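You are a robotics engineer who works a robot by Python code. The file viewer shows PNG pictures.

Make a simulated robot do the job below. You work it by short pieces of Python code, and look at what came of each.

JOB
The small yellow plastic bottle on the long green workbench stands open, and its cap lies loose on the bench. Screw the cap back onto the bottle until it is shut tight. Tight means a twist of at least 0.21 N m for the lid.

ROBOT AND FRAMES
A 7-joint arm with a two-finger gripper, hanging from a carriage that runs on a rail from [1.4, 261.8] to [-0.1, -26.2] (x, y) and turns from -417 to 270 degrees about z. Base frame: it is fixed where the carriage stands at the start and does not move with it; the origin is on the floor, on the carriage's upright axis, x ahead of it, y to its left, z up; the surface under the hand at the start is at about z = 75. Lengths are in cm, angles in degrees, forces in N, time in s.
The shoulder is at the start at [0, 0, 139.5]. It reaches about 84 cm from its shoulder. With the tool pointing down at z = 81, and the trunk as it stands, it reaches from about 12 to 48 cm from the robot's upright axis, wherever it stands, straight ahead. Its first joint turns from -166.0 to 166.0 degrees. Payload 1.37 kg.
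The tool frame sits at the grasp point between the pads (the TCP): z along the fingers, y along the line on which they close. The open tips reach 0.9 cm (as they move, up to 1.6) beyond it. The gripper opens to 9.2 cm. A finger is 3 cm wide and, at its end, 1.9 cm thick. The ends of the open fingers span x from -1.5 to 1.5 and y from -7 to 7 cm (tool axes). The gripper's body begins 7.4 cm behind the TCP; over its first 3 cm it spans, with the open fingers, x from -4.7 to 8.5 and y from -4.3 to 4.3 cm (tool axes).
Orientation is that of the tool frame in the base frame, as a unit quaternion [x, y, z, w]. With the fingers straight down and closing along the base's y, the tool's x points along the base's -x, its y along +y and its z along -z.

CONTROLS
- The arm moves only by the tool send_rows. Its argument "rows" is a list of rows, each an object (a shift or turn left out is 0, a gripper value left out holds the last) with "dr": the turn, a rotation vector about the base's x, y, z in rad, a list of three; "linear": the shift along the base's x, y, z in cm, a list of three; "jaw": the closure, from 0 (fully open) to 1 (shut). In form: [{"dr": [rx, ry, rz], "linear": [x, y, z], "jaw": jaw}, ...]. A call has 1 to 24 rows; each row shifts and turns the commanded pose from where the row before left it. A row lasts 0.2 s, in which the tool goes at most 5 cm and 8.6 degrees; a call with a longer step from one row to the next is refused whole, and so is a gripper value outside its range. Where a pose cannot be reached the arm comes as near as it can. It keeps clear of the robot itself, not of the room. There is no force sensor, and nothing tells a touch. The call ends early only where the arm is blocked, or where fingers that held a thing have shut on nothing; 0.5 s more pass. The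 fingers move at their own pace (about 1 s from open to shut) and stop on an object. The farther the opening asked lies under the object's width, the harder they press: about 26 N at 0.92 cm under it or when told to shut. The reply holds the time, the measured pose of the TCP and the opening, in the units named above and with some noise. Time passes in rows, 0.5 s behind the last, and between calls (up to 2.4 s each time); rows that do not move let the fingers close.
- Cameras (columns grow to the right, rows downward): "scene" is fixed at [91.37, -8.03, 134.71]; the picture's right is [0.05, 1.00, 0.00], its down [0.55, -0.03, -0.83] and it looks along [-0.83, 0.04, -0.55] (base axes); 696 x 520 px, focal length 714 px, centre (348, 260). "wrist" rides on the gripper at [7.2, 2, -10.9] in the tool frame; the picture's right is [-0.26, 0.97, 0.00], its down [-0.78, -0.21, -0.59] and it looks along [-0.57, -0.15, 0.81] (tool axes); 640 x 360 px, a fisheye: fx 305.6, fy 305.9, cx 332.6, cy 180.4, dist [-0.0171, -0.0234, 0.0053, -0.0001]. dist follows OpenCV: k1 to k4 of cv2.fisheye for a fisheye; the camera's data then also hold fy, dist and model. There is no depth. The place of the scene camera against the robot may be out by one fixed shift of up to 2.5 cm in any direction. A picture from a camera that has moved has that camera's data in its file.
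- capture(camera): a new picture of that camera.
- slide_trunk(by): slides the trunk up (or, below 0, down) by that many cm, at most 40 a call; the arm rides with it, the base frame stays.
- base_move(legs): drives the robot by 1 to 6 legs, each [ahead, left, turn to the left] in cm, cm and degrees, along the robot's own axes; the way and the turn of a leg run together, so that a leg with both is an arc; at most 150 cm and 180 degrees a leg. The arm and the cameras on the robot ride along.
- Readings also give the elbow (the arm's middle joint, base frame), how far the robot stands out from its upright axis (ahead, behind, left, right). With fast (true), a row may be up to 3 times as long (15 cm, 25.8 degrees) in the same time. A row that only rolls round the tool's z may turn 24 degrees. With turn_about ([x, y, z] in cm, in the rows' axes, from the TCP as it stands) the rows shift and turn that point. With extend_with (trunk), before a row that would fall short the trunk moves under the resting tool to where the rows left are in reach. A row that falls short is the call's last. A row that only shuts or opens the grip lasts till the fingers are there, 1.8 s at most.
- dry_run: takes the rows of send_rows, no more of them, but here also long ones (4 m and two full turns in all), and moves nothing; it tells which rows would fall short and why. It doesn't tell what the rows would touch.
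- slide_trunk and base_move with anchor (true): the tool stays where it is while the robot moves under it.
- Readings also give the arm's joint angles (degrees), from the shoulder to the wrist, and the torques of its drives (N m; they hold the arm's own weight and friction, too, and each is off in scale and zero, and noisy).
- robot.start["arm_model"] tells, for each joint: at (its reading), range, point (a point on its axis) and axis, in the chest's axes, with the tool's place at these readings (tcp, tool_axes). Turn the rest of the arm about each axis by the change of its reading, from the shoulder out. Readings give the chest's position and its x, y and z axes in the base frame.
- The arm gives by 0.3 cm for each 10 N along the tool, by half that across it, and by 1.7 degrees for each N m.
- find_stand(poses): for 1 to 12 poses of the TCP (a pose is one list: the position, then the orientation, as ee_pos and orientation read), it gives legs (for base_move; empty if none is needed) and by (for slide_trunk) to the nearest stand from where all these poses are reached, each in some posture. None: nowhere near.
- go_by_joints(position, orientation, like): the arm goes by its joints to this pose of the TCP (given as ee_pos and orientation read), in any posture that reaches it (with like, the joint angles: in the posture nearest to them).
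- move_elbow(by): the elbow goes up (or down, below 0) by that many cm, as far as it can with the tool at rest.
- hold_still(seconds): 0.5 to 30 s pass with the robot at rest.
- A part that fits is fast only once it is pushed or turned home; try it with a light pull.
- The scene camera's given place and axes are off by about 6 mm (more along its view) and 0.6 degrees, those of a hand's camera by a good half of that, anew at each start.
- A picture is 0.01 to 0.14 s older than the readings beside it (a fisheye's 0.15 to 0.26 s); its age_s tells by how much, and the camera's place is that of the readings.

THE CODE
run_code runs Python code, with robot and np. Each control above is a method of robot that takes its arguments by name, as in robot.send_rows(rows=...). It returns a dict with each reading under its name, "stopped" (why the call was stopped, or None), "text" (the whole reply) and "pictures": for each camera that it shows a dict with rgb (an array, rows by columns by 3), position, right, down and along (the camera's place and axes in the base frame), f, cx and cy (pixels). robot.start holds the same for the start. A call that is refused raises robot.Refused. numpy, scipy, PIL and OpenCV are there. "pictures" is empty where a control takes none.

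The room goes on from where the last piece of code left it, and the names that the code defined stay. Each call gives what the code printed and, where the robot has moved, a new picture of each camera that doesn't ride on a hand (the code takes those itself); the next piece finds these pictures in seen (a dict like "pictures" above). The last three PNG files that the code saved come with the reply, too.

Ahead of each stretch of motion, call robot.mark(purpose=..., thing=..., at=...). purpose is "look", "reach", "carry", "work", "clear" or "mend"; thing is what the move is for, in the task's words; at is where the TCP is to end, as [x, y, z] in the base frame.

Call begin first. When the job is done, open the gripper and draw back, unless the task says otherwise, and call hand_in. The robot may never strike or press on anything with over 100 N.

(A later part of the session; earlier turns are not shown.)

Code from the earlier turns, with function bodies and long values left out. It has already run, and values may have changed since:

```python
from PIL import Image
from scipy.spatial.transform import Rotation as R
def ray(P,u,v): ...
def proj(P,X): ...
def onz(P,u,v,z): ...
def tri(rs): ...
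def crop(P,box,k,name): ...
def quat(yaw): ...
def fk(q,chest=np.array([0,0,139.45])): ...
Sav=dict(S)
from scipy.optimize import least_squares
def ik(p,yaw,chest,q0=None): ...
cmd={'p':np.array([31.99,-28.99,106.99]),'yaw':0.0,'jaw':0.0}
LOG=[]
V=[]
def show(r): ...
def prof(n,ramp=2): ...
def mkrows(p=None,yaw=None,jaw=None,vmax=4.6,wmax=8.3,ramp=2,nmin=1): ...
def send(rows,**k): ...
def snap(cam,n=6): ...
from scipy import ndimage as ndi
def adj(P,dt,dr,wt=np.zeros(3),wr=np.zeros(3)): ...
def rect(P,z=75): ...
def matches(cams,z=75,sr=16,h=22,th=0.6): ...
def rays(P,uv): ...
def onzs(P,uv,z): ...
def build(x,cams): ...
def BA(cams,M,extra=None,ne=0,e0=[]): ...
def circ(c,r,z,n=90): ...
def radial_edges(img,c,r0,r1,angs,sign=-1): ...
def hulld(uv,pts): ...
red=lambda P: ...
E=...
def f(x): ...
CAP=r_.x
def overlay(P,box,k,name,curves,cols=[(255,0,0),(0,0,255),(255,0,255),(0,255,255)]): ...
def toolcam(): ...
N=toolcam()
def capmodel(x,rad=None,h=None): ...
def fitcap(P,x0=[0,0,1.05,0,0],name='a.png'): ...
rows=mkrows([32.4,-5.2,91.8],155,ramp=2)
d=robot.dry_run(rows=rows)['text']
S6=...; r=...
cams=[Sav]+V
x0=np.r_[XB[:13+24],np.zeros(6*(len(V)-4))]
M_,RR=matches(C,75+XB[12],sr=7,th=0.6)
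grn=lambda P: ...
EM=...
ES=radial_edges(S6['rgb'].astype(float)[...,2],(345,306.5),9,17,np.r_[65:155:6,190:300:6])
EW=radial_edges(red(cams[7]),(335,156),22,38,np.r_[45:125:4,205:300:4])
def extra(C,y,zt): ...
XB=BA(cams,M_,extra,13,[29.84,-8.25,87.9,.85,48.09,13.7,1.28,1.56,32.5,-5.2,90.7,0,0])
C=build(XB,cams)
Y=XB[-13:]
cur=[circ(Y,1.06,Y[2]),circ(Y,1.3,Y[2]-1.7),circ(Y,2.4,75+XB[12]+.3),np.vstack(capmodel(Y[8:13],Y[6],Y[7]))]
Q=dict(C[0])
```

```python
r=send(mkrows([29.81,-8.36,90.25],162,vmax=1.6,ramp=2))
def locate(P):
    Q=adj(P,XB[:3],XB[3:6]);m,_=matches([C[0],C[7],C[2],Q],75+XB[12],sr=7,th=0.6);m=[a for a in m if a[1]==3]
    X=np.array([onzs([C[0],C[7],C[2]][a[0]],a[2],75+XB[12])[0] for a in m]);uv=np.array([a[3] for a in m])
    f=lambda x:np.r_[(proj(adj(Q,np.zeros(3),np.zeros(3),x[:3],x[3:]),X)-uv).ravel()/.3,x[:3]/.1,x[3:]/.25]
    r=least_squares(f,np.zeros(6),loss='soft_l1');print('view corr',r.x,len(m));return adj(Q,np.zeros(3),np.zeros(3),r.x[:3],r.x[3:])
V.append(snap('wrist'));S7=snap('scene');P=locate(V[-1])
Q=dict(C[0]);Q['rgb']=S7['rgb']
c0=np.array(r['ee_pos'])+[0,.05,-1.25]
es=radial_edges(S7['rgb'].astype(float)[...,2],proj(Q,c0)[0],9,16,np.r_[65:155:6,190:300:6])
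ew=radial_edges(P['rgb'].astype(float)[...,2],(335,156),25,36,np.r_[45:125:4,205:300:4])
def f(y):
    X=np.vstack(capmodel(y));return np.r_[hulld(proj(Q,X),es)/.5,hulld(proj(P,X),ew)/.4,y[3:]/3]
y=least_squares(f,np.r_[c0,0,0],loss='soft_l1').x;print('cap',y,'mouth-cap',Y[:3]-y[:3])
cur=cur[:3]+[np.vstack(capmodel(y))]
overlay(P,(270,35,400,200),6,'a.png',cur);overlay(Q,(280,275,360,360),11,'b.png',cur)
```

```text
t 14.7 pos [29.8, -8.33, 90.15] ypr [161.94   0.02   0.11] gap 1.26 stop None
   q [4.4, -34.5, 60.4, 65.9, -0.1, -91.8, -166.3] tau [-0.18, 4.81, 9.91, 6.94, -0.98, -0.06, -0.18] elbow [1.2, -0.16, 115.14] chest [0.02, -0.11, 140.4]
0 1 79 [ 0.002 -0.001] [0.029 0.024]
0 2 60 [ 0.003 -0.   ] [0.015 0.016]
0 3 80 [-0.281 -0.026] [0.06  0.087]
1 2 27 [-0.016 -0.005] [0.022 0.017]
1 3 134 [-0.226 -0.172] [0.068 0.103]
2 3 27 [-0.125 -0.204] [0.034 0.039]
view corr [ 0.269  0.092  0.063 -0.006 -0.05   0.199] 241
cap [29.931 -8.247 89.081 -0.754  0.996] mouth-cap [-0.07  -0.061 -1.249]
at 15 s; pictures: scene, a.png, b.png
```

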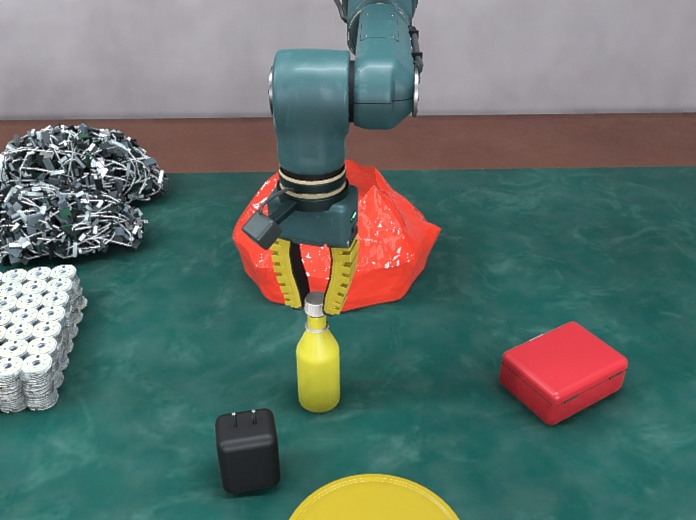

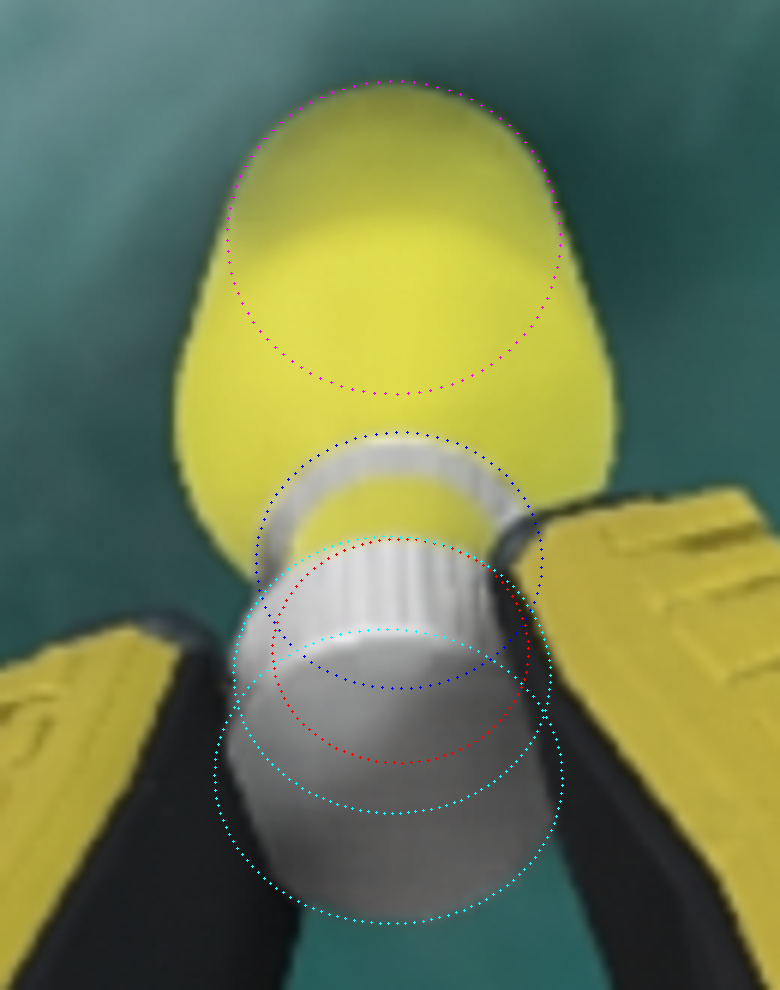

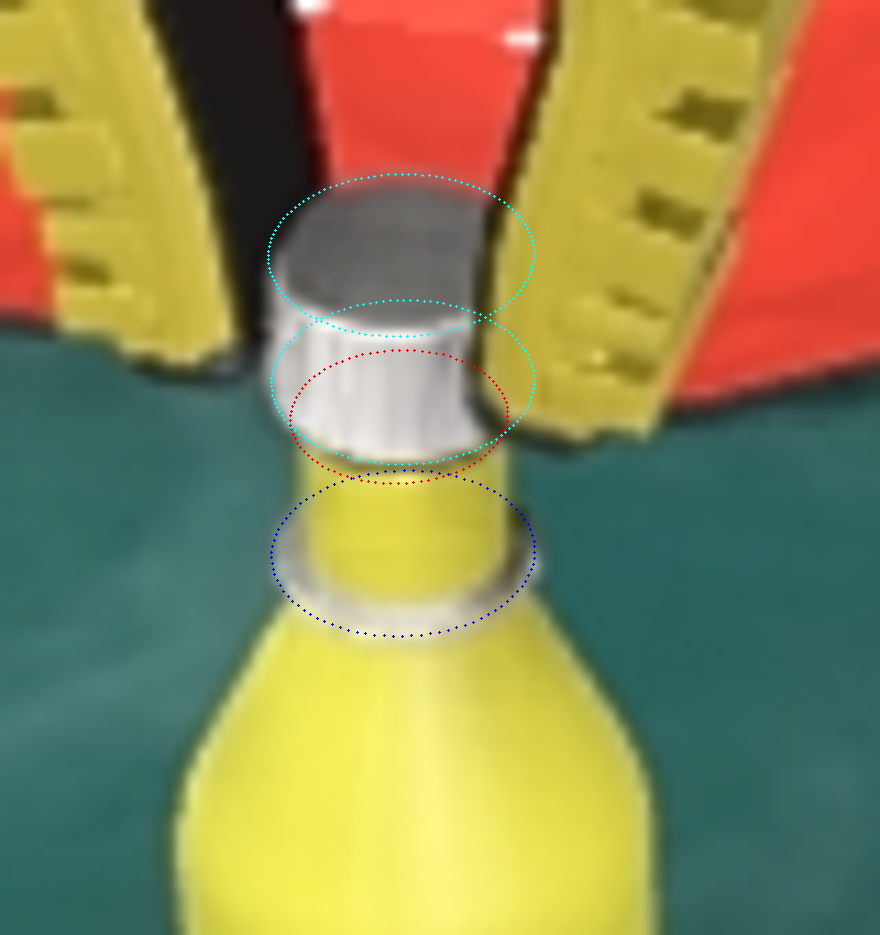

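```python
TAU0=np.array(LOG[-1][1]['joint torques'])
def wrench(r):
    p,_,pts,ax=fk(np.array(r['joint angles']),np.array(r['chest position']))
    J=np.cross(ax,(p+[0,0,-1.2]-pts)/100);d=np.array(r['joint torques'])-TAU0
    w=1/np.array([.3,.5,.4,.2,.1,.1])
    F=np.linalg.lstsq(J[:6]*w[:,None],d[:6]*w,rcond=None)[0];print('force by hand',F.round(1),'dtau',d.round(2));return F
def look(name=''):
    V.append(snap('wrist'));Sx=snap('scene');Q=dict(C[0]);Q['rgb']=Sx['rgb'];SS.append(Q)
    overlay(adj(V[-1],XB[:3],XB[3:6]),(260,35,410,205),6,'a.png',[]);overlay(Q,(275,275,365,420),7,'b.png',cur[1:3])
SS=[]
r=send(mkrows([29.74,-8.41,88.65],vmax=0.35,ramp=1));wrench(r);look()
```

```text
t 15.9 pos [29.85, -8.39, 88.84] ypr [161.94   0.02   0.11] gap 1.26 stop None
   q [4.4, -33.2, 58.7, 64.2, -0.1, -89.7, -166.3] tau [-0.47, 4.07, 8.48, 5.8, -0.56, 0.28, -0.11] elbow [1.43, 0.2, 114.67] chest [0.02, -0.11, 140.41]
force by hand [ 1.5  0.4 -5.2] dtau [-0.29 -0.74 -1.43 -1.14  0.42  0.34  0.07]
at 16 s; pictures: scene, a.png, b.png
```

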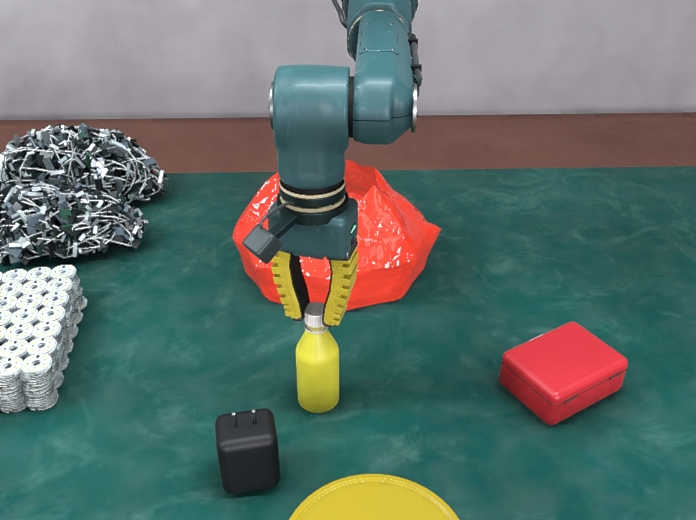

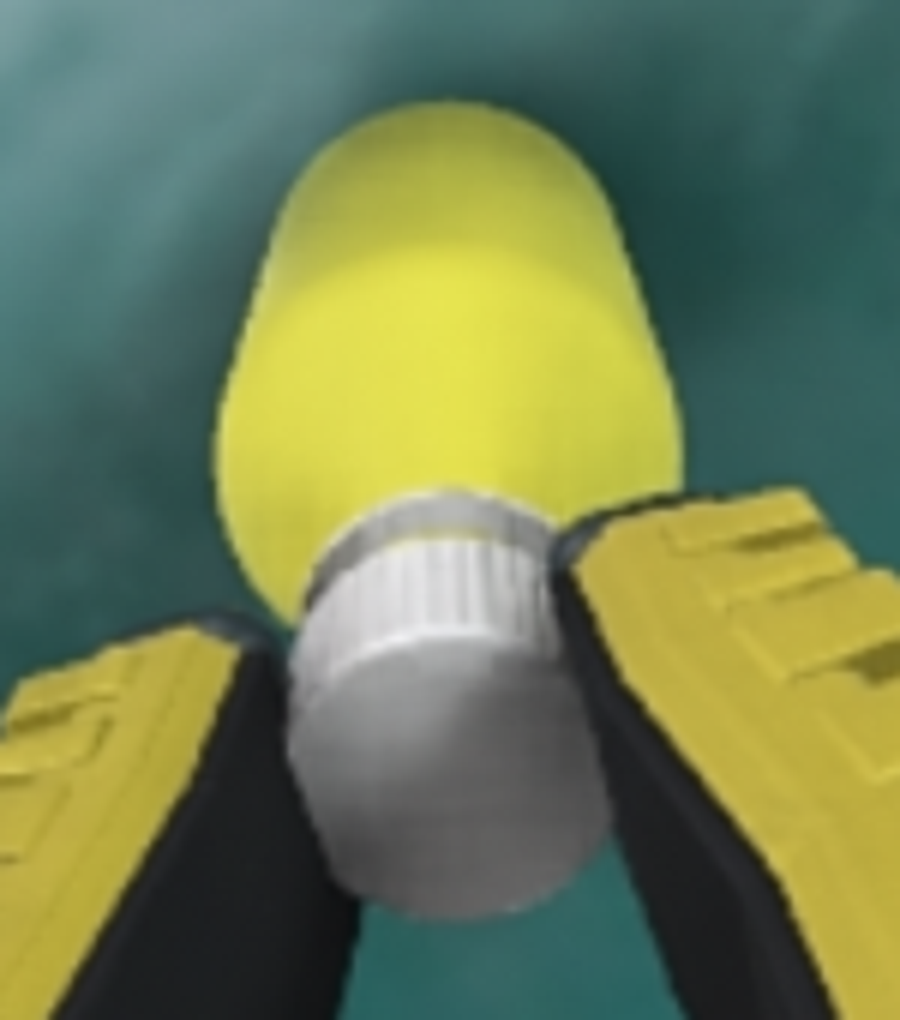

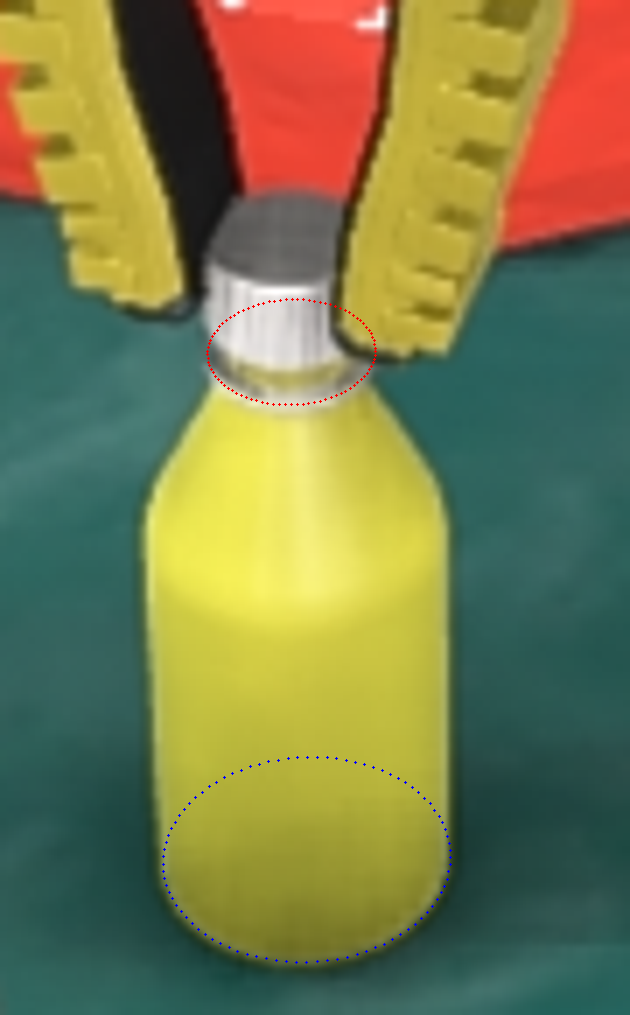

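```python
robot.mark(purpose='work',thing='cap',at=[29.76,-8.36,88.1])
r=send(mkrows([29.76,-8.36,88.38],-8,wmax=8.5,ramp=1));wrench(r);look()
```

```text
t 20.6 pos [29.84, -8.38, 88.79] ypr [-7.91 -0.47 -0.2 ] gap 1.31 stop None
   q [4.3, -32.8, 56.9, 65.8, -0.2, -89.4, 3.7] tau [-0.36, 2.89, 8.11, 5.62, -0.69, -0.17, -0.07] elbow [1.21, -0.28, 114.42] chest [0.03, -0.11, 140.41]
force by hand [-0.5  0.3 -4.2] dtau [-0.18 -1.92 -1.8  -1.32  0.29 -0.11  0.11]
at 21 s; pictures: scene, a.png, b.png
```

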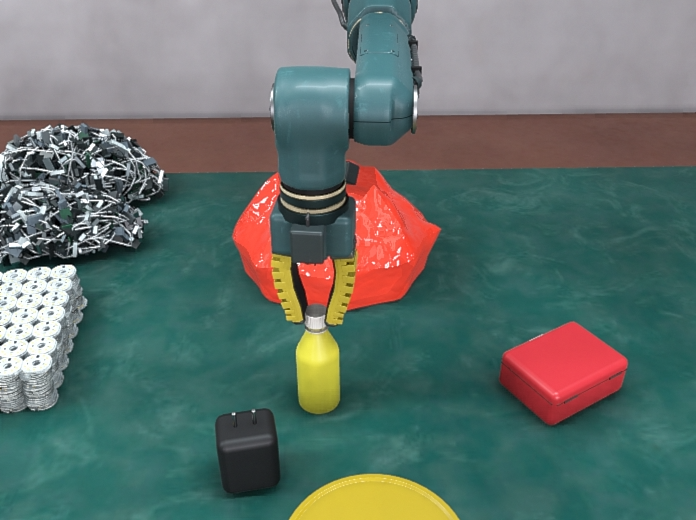

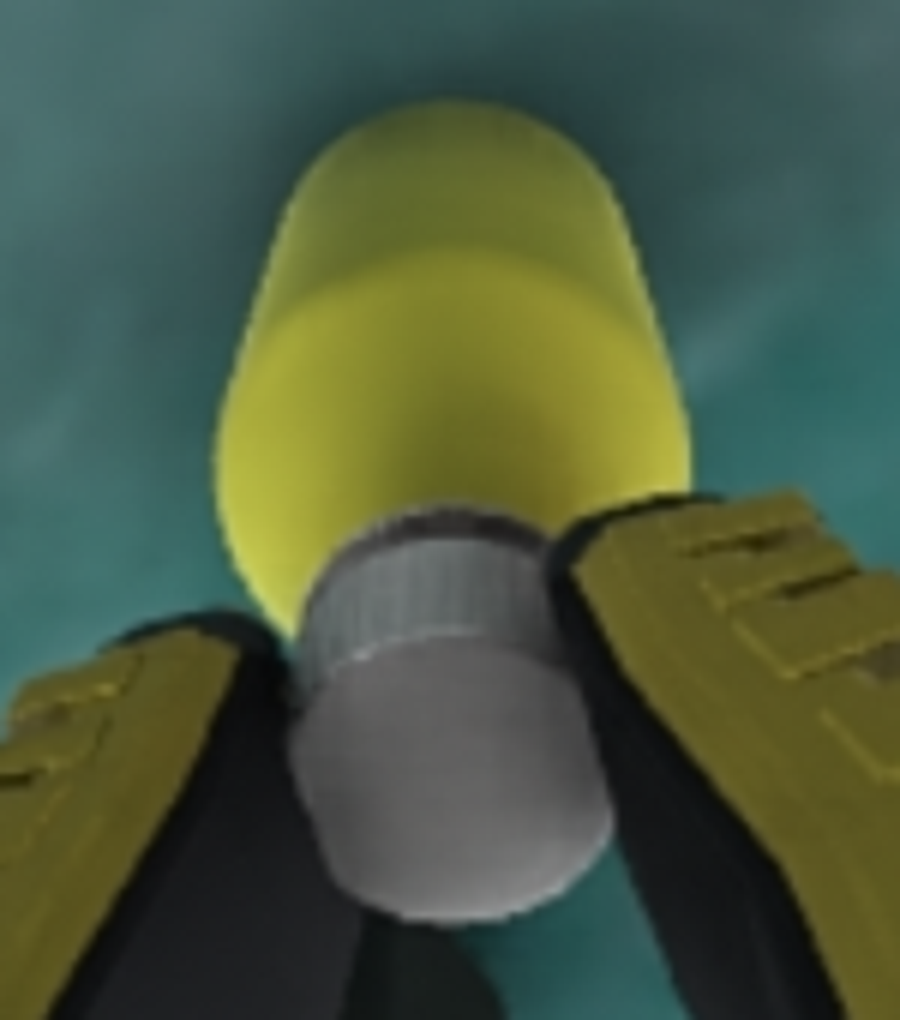

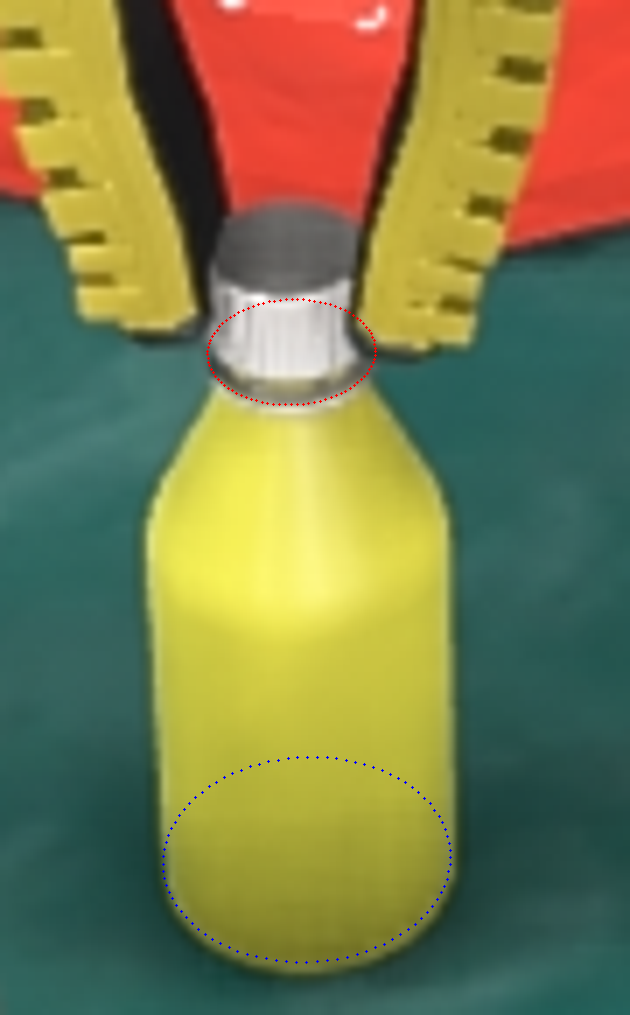

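```python
import matplotlib;matplotlib.use('Agg');import matplotlib.pyplot as plt
def strip(Ps,box,k,name):
    Image.fromarray(np.hstack([np.array(Image.fromarray(P['rgb']).crop(box).resize(((box[2]-box[0])*k,(box[3]-box[1])*k),Image.BICUBIC)) for P in Ps])).save(name)
strip([S7]+SS,(298,295,336,345),12,'a.png')
def edge(p,a,b,sg):
    t=np.arange(0,len(p)-1,.05);g=sg*ndi.gaussian_filter1d(np.interp(t,np.arange(len(p)),p),10,order=1);m=(t>=a)&(t<=b);return t[m][g[m].argmax()]
def meas(Q):
    im=Q['rgb'].astype(float);ye=im[...,1]
    l=edge(ye[352:358].mean(0),288,304,1);rr=edge(ye[352:358].mean(0),332,348,-1);l2=edge(ye[390:396].mean(0),288,304,1);r2=edge(ye[390:396].mean(0),332,348,-1)
    u=int(round((l+rr)/2-1.5));col=im[:,u-2:u+3].mean(1)
    print('shoulder u %.2f base u %.2f base v %.2f | cap back %.2f cap front top %.2f cap bottom %.2f ring lower %.2f'%((l+rr)/2,(l2+r2)/2,edge(im[:,u:u+5,1].mean(1),405,420,-1),edge(col[:,0],290,310,-1),edge(col[:,1],302,321,1),edge(col[:,1],322,333,-1),edge(col[:,2],330.5,340,-1)))
for Q in [S7]+SS: meas(Q)
fig,ax=plt.subplots(2,1,figsize=(12,9))
for Q in [S7]+SS:
    ax[0].plot(range(298,342),Q['rgb'][298:342,314:319,1].mean(1),'.-');ax[1].plot(range(298,342),Q['rgb'][298:342,314:319,2].mean(1),'.-')
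fig.savefig('b.png');plt.close(fig)
def truetcp(Pv,r):
    P=locate(Pv);T=adj(N,XB[:3],XB[3:6])
    Mw=np.stack([P['right'],P['down'],P['along']],1);Mt=np.stack([T['right'],T['down'],T['along']],1);Rm=Mw@Mt.T
    p=P['position']-Rm@T['position'];print('seen tcp',p,(R.from_matrix(Rm)*R.from_quat([0,1,0,0]).inv()).as_euler('ZYX',degrees=True),'read',r['ee_pos']);return P
for i in(-3,-2,-1): truetcp(V[i],LOG[i][1])
```

```text
Traceback (most recent call last):
  File "code19", line 2, in <module>
    import matplotlib;matplotlib.use('Agg');import matplotlib.pyplot as plt
    ^^^^^^^^^^^^^^^^^
ModuleNotFoundError: No module named 'matplotlib'
at 21 s; pictures: none, as the robot has not moved
```

```python
def strip(Ps,box,k,name):
    Image.fromarray(np.hstack([np.array(Image.fromarray(P['rgb']).crop(box).resize(((box[2]-box[0])*k,(box[3]-box[1])*k),Image.BICUBIC)) for P in Ps])).save(name)
strip([S7]+SS,(298,290,336,345),12,'a.png')
def edge(p,a,b,sg):
    t=np.arange(0,len(p)-1,.05);g=sg*ndi.gaussian_filter1d(np.interp(t,np.arange(len(p)),p),10,order=1);m=(t>=a)&(t<=b);return t[m][g[m].argmax()]
def meas(Q):
    im=Q['rgb'].astype(float);ye=im[...,1]
    l=edge(ye[352:358].mean(0),288,304,1);rr=edge(ye[352:358].mean(0),332,348,-1);l2=edge(ye[390:396].mean(0),288,304,1);r2=edge(ye[390:396].mean(0),332,348,-1)
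    u=int(round((l+rr)/2-1.5));col=im[:,u-2:u+3].mean(1)
    print('shoulder u %.2f base u %.2f base v %.2f | cap back %.2f cap front top %.2f cap bottom %.2f ring lower %.2f'%((l+rr)/2,(l2+r2)/2,edge(im[:,u:u+5,1].mean(1),405,420,-1),edge(col[:,0],290,310,-1),edge(col[:,1],302,321,1),edge(col[:,1],322,333,-1),edge(col[:,2],330.5,340,-1)))
for Q in [S7]+SS: meas(Q)
import io,contextlib
def truetcp(Pv,r):
    with contextlib.redirect_stdout(io.StringIO()): P=locate(Pv)
    T=adj(N,XB[:3],XB[3:6])
    Mw=np.stack([P['right'],P['down'],P['along']],1);Mt=np.stack([T['right'],T['down'],T['along']],1);Rm=Mw@Mt.T
    p=P['position']-Rm@T['position'];print('seen tcp',p,(R.from_matrix(Rm)*R.from_quat([0,1,0,0]).inv()).as_euler('ZYX',degrees=True),'read',r['ee_pos']);return P
for i in(-3,-2,-1): truetcp(V[i],LOG[i][1])
```

```text
shoulder u 317.15 base u 318.52 base v 411.75 | cap back 290.70 cap front top 304.35 cap bottom 332.50 ring lower 332.65
shoulder u 316.93 base u 317.90 base v 412.40 | cap back 301.65 cap front top 315.35 cap bottom 327.45 ring lower 333.40
shoulder u 317.05 base u 318.50 base v 413.50 | cap back 303.55 cap front top 316.70 cap bottom 328.70 ring lower 333.75
seen tcp [29.981 -8.26  90.269] [162.063   0.042  -0.051] read [29.8, -8.33, 90.15]
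seen tcp [29.955 -8.314 89.035] [162.005   0.006   0.055] read [29.85, -8.39, 88.84]
seen tcp [30.001 -8.318 88.663] [-7.31  -0.243 -0.095] read [29.84, -8.38, 88.79]
at 21 s; pictures: a.png
```

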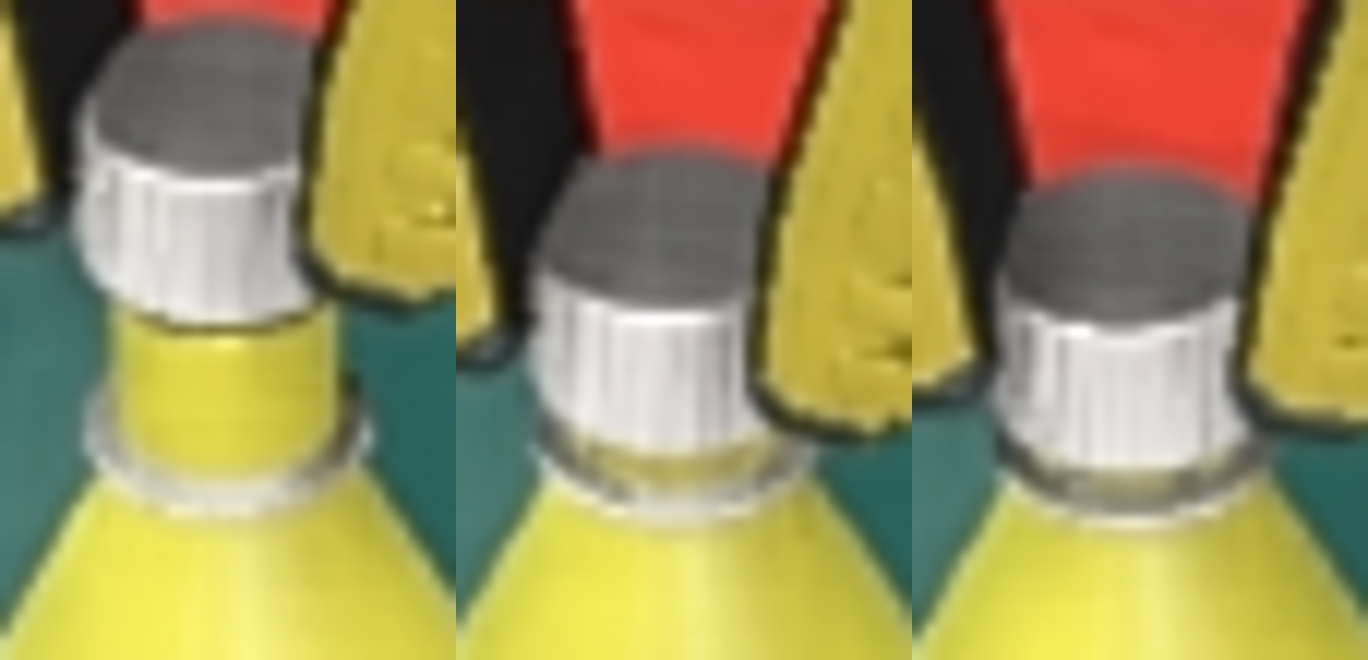

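```python
robot.mark(purpose='work',thing='cap',at=[29.8,-8.36,88.0])
r=send(mkrows([29.8,-8.36,88.0],-172,wmax=8.5,ramp=1));wrench(r);look();meas(SS[-1]);truetcp(V[-1],r);strip(SS[-3:],(298,290,336,345),12,'c.png')
```

```text
t 25.1 pos [29.98, -8.59, 88.38] ypr [-171.28    0.21    0.25] gap 1.53 stop None
   q [4.5, -31.3, 55.1, 65.6, -0.2, -89.1, 166.9] tau [0.08, 2.3, 5.64, 4.08, -0.25, -0.15, 0.05] elbow [1.56, -0.41, 114.47] chest [-0.01, 0.07, 140.79]
force by hand [-0.2  0.4 -9.8] dtau [ 0.26 -2.51 -4.27 -2.86  0.73 -0.09  0.23]
shoulder u 315.95 base u 317.05 base v 413.65 | cap back 305.35 cap front top 318.35 cap bottom 331.25 ring lower 331.10
seen tcp [30.144 -8.453 88.515] [-167.61     0.507    0.1  ] read [29.98, -8.59, 88.38]
at 25 s; pictures: scene, a.png, b.png, c.png
```

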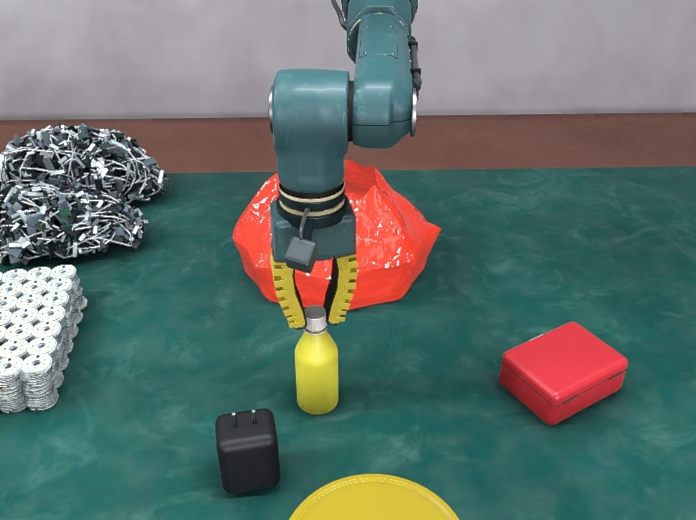

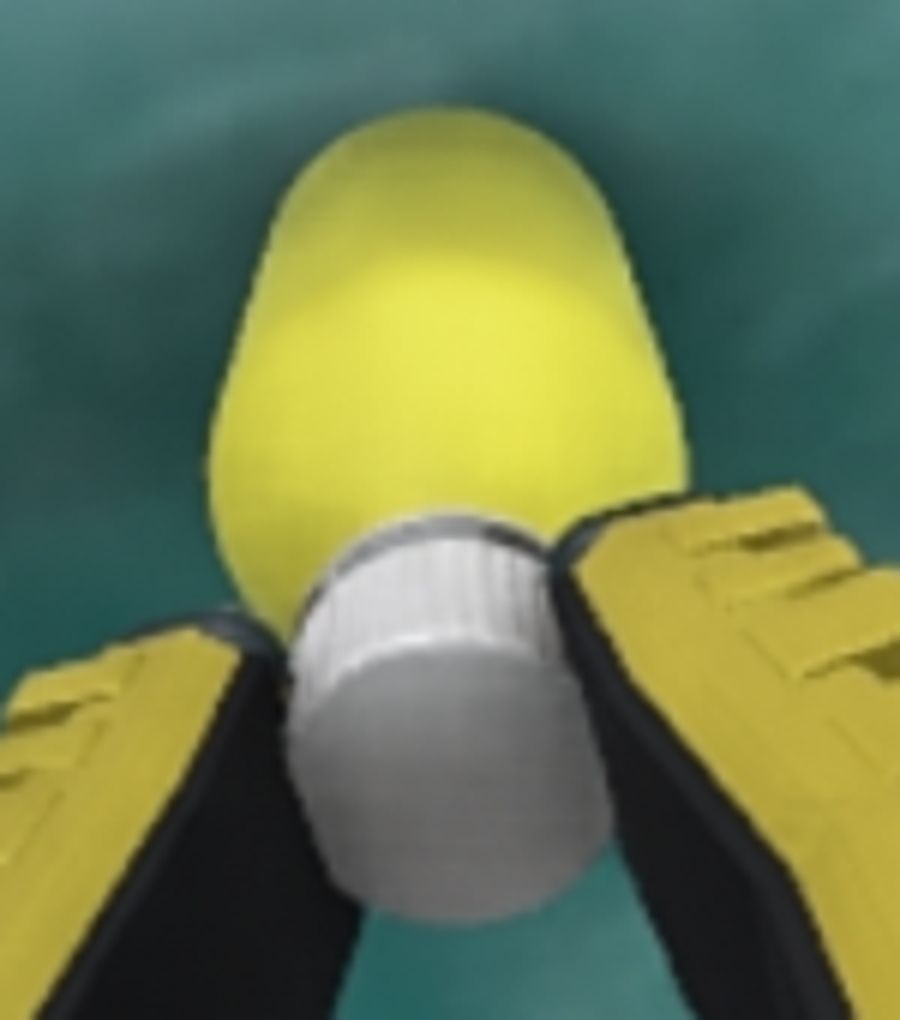

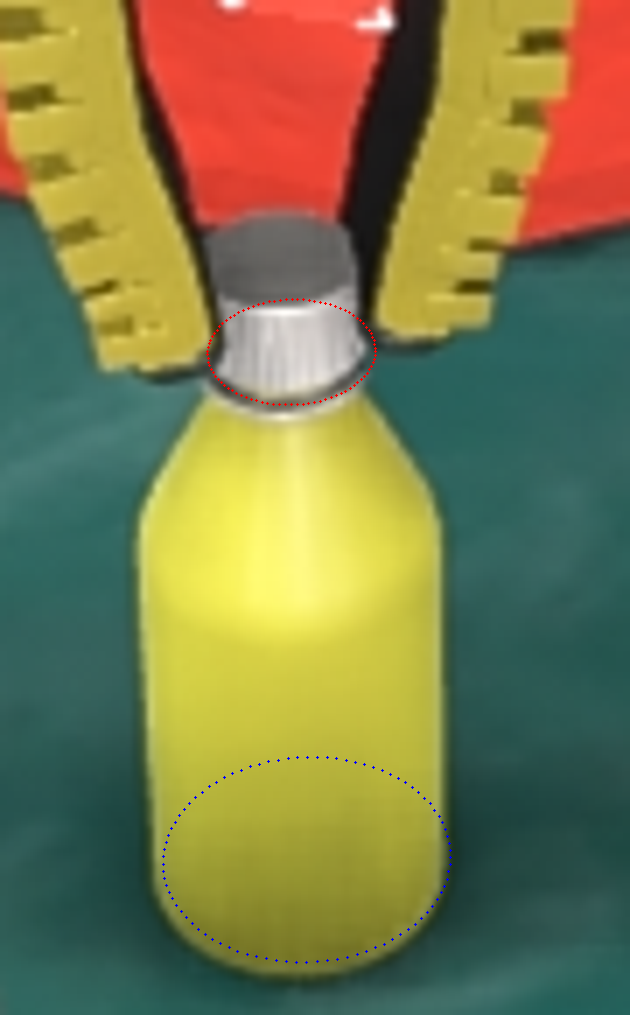

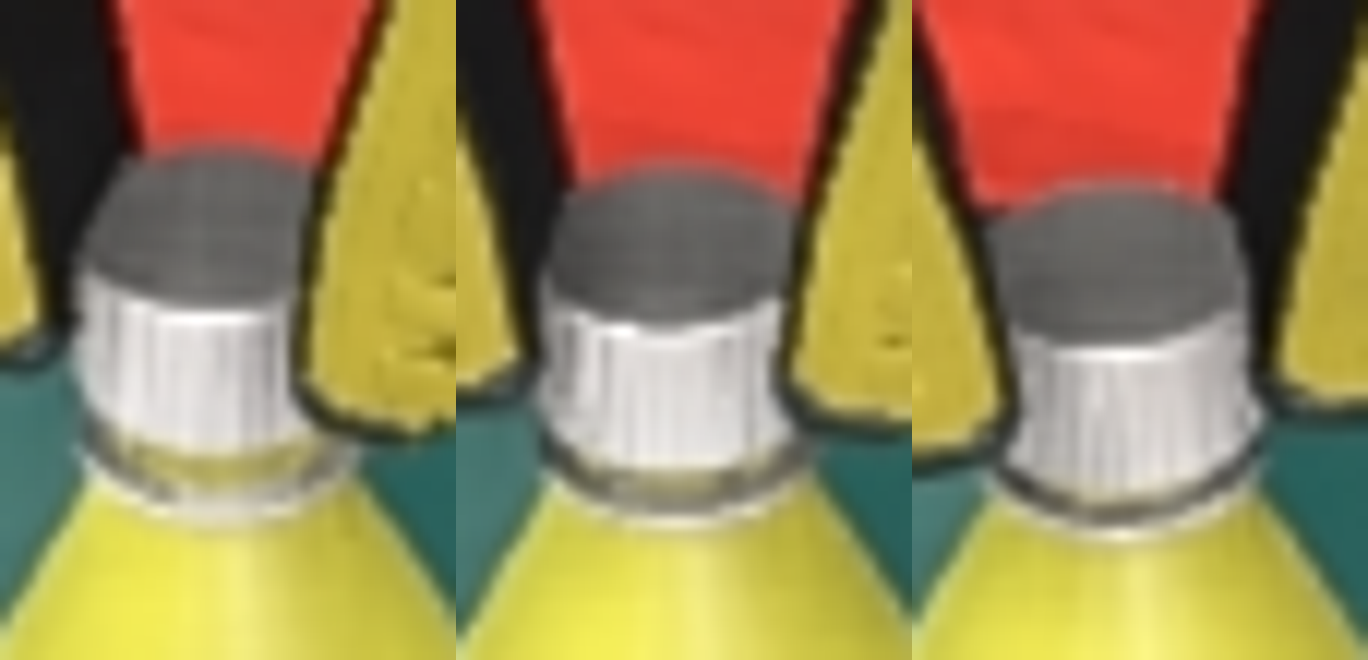

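```python
def settle(n=3):
    rs=[robot.hold_still(seconds=0.5) for i in range(n)]
    for r in rs: show(r)
    m=dict(rs[-1])
    for k in('ee_pos','joint torques','joint angles'): m[k]=np.mean([r[k] for r in rs],0)
    wrench(m);return m
print([l[1]['joint torques'][6] for l in LOG])
m=settle(2);look();meas(SS[-1]);truetcp(V[-1],m);strip(SS[-3:],(298,290,336,345),12,'c.png');strip([V[-4],V[-2],V[-1]],(290,110,380,200),6,'a.png')
```

```text
[-0.12, -0.1, -0.14, -0.02, -0.14, -0.09, -0.18, -0.11, -0.07, 0.05]
t 25.6 pos [30.0, -8.46, 88.57] ypr [-172.09    0.43    0.49] gap 1.53 stop None
   q [4.3, -31.8, 55.1, 66.0, -0.3, -88.8, 167.8] tau [-0.51, 2.19, 5.89, 4.08, -0.31, -0.27, -0.08] elbow [1.12, -0.09, 114.55] chest [-0.01, 0.07, 140.78]
t 26.1 pos [30.0, -8.46, 88.57] ypr [-172.09    0.43    0.49] gap 1.53 stop None
   q [4.3, -31.8, 55.1, 66.0, -0.3, -88.8, 167.8] tau [-0.42, 2.15, 7.22, 5.1, -0.39, -0.18, -0.11] elbow [1.12, -0.09, 114.55] chest [-0.01, 0.07, 140.78]
force by hand [-0.6  0.8 -7.6] dtau [-0.28 -2.64 -3.36 -2.35  0.63 -0.16  0.08]
shoulder u 316.02 base u 317.05 base v 413.60 | cap back 304.80 cap front top 318.25 cap bottom 330.45 ring lower 330.50
seen tcp [30.096 -8.374 88.505] [-172.061    0.512    0.376] read [30.   -8.46 88.57]
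at 26 s; pictures: scene, b.png, c.png, a.png
```

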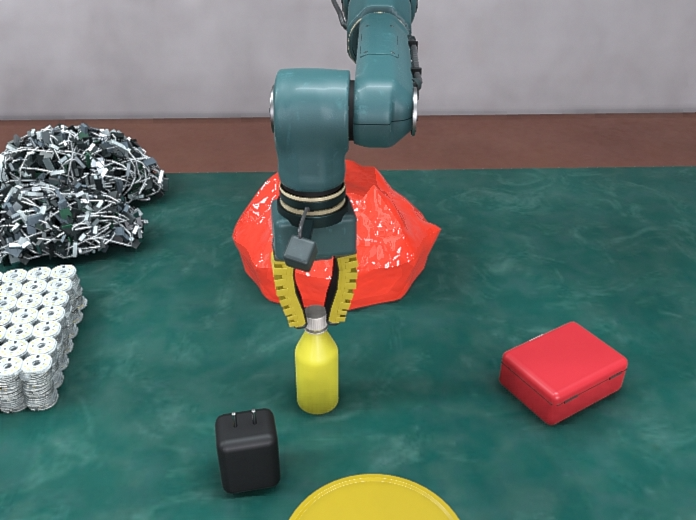

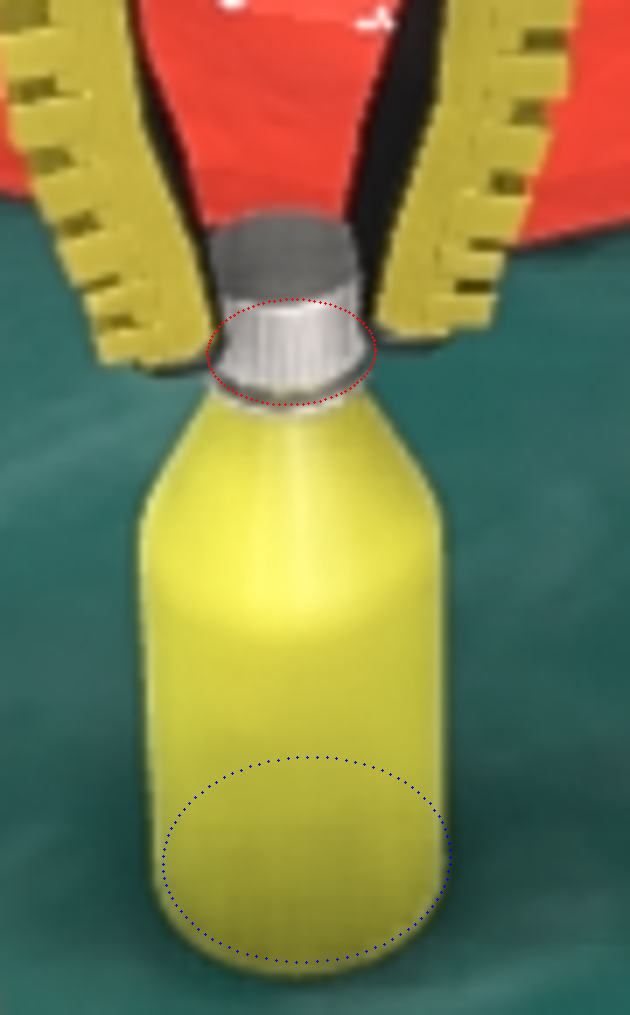

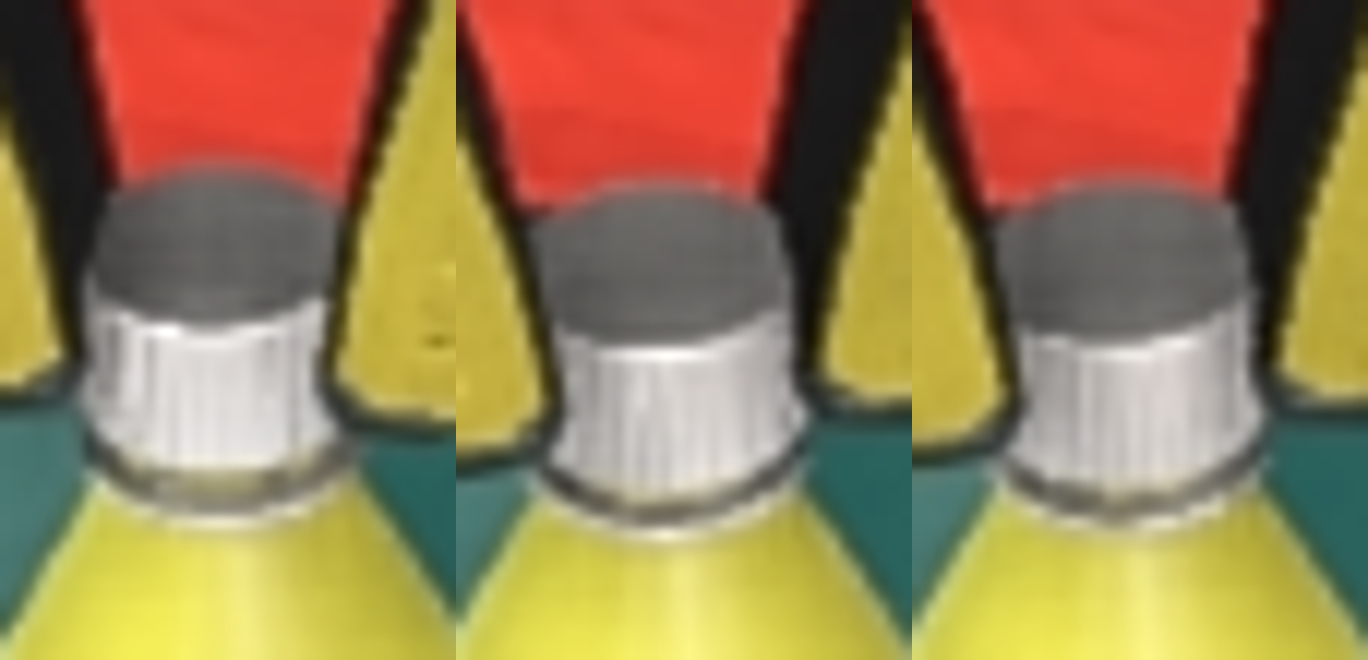

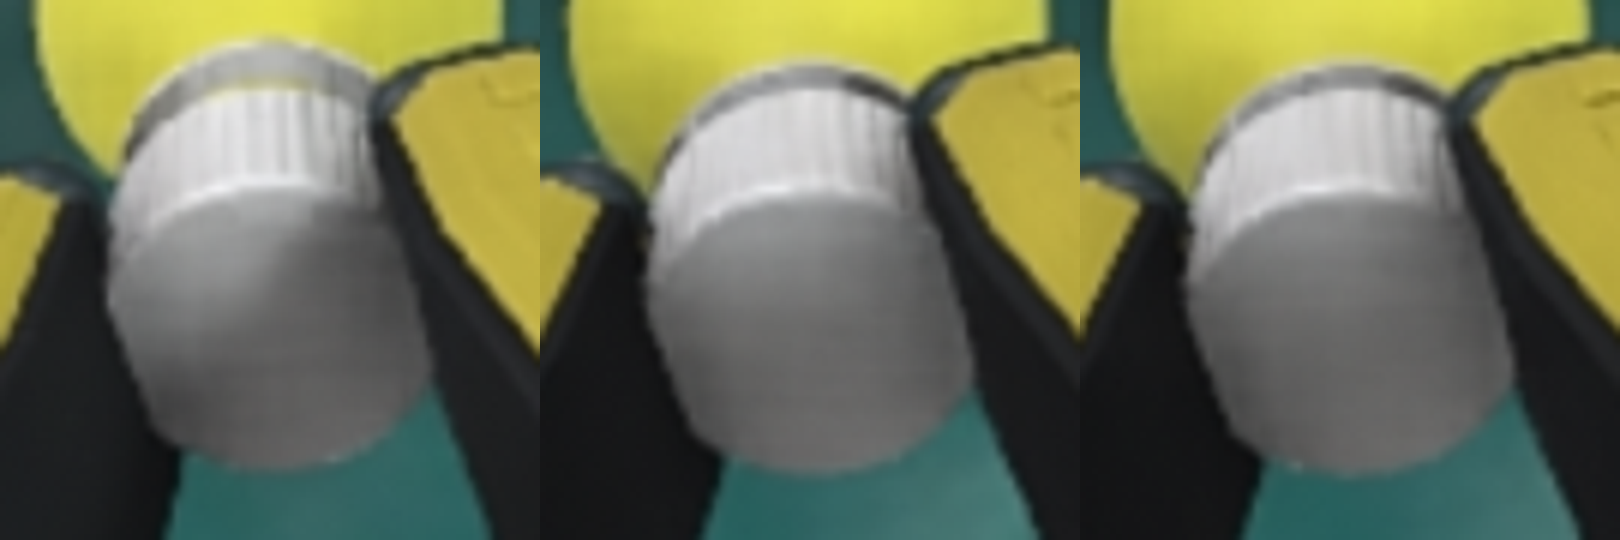

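```python
robot.mark(purpose='reach',thing='cap',at=[29.92,-8.48,88.42])
rows=[{'linear':[0.05,-0.05,0.21]},{'linear':[0.05,-0.05,0.21]},{'jaw':0.52}]
w=prof(16,1);rows+=[{'dr':[0,0,float(np.radians(334*a))]} for a in w]+[{}]
d=robot.dry_run(rows=rows)['text'];print(d,334*w.max())
if 'every row' in d:
    r=send(rows);wrench(r);look();meas(SS[-1]);P=truetcp(V[-1],r);strip(SS[-3:],(298,290,336,345),12,'c.png')
```

```text
every row is in reach 22.266666666666666
t 30.6 pos [29.96, -8.45, 88.47] ypr [162.39   0.23  -0.04] gap 4.54 stop None
   q [4.7, -30.4, 52.6, 67.9, 0.1, -89.9, -167.0] tau [-0.96, 4.25, 10.07, 7.58, -1.02, 0.0, -0.12] elbow [1.29, -0.23, 114.1] chest [-0.04, 0.08, 140.78]
force by hand [0.1 0.6 1.4] dtau [-0.78 -0.56  0.16  0.64 -0.04  0.06  0.06]
shoulder u 316.02 base u 317.43 base v 413.55 | cap back 305.55 cap front top 318.35 cap bottom 330.55 ring lower 330.50
Traceback (most recent call last):
  File "code20", line 15, in truetcp
    with contextlib.redirect_stdout(io.StringIO()): P=locate(Pv)
                                                      ~~~~~~^^^^
  File "code16", line 7, in locate
    r=least_squares(f,np.zeros(6),loss='soft_l1');print('view corr',r.x,len(m));return adj(Q,np.zeros(3),np.zeros(3),r.x[:3],r.x[3:])
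  File "code16", line 6, in <lambda>
    f=lambda x:np.r_[(proj(adj(Q,np.zeros(3),np.zeros(3),x[:3],x[3:]),X)-uv).ravel()/.3,x[:3]/.1,x[3:]/.25]
                      ~~~~^^^^^^^^^^^^^^^^^^^^^^^^^^^^^^^^^^^^^^^^^^^^^^
  File "code2", line 11, in proj
    X=np.atleast_2d(X)-P['position']
      ~~~~~~~~~~~~~~~~^~~~~~~~~~~~~~
ValueError: operands could not be broadcast together with shapes (1,0) (3,)
at 31 s; pictures: scene, a.png, b.png
```

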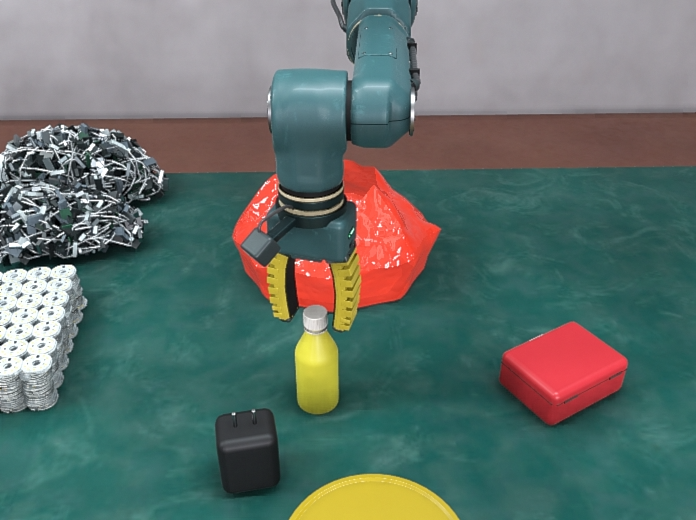

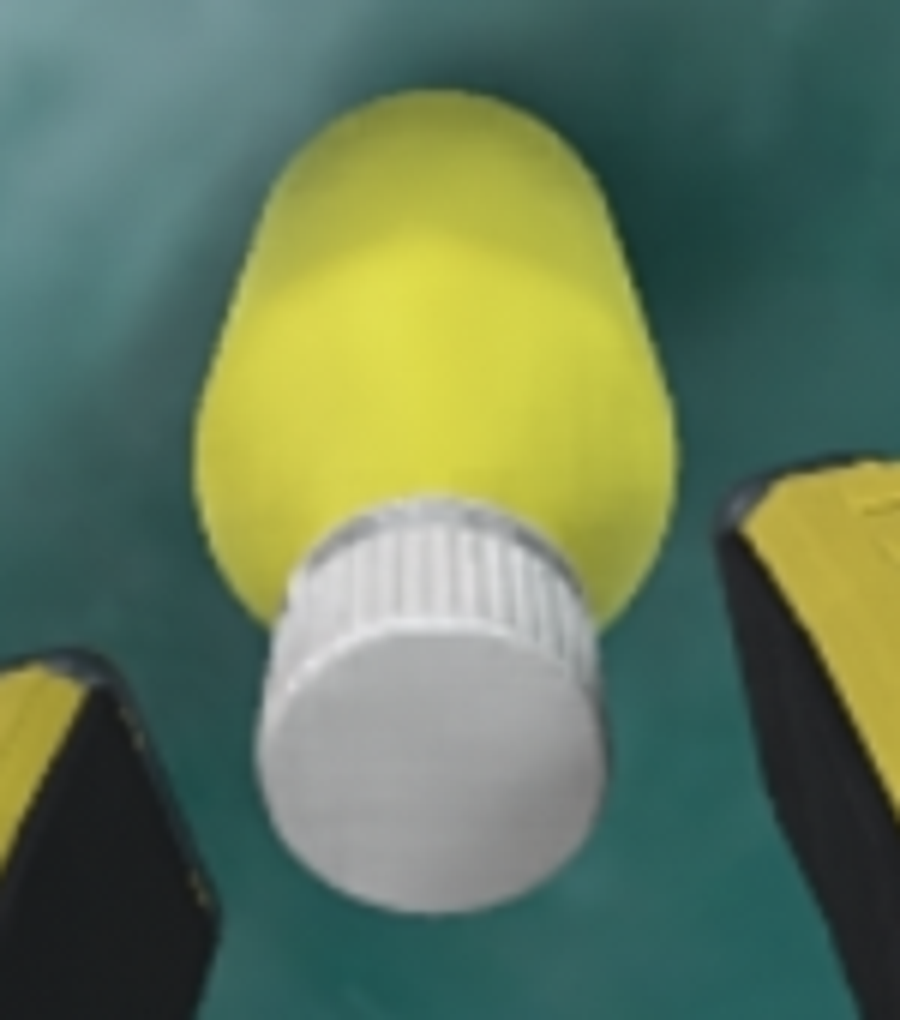

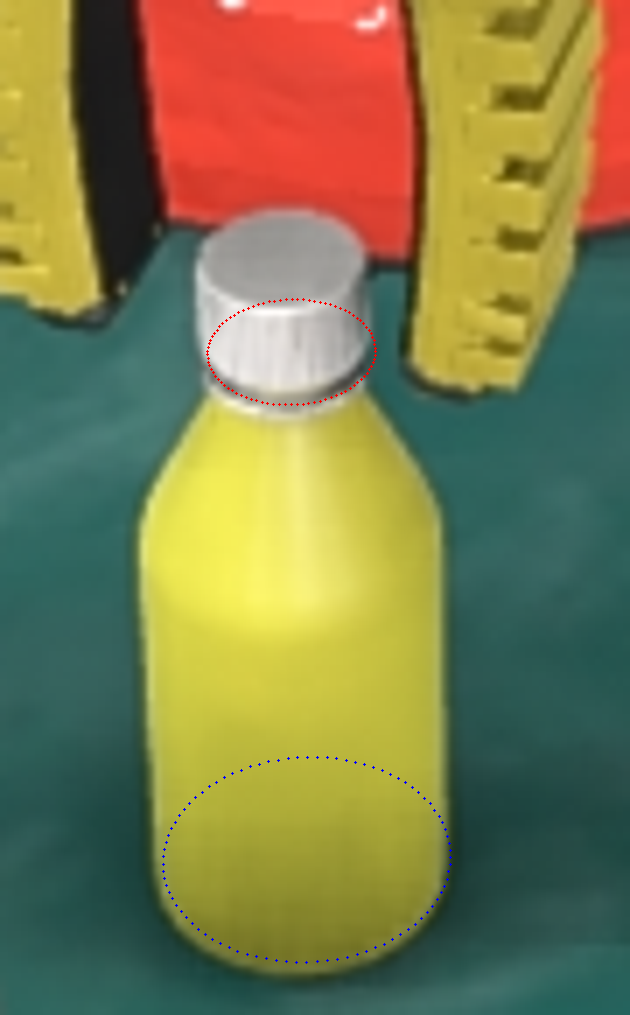

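```python
look();meas(SS[-1])
try: P=truetcp(V[-1],r)
except Exception as e: print('no match')
T=adj(N,XB[:3],XB[3:6])
def capfree(Pv,angs=np.r_[0:200:4,345:360:4],name='a.png'):
    Tt=dict(T);Tt['rgb']=Pv['rgb'];g=Pv['rgb'].astype(float)[...,0]
    e=radial_edges(g,(333,162),20,34,angs)
    f=lambda x:hulld(proj(T,np.vstack(capmodel(np.r_[x,0,0]))),e)/.2
    rr=least_squares(f,[0,0,1.1],loss='soft_l1');print('cap centre in tool',rr.x,rr.fun.std())
    overlay(Tt,(285,105,385,205),9,name,capmodel(np.r_[rr.x,0,0]));return rr.x
ct=capfree(V[-1]);FREE1=(V[-1],SS[-1])
def bottle(Q):
    g=Q['rgb'].astype(float)[...,0]
    e=radial_edges(g,(317.5,397),12,26,np.r_[0:181:6])
    b=least_squares(lambda x:hulld(proj(Q,np.r_[circ(x,x[2],75.3),circ(x,x[2],80)]),e),[30,-8.4,2.4]).x;return b
b0=bottle(C[0]);b1=bottle(SS[-1]);print(b0,b1,'now',Y[:2]+b1[:2]-b0[:2]);print(cmd)
```

```text
shoulder u 316.02 base u 317.43 base v 413.55 | cap back 305.55 cap front top 318.35 cap bottom 330.55 ring lower 330.50
no match
cap centre in tool [-0.003 -0.122  1.298] 1.3894811943063514
[29.843 -8.265  2.402] [30.106 -8.406  2.407] now [30.124 -8.449]
{'p': array([29.9 , -8.46, 88.42]), 'yaw': np.float64(162.0), 'jaw': 0.52}
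at 31 s; pictures: b.png, a.png
```

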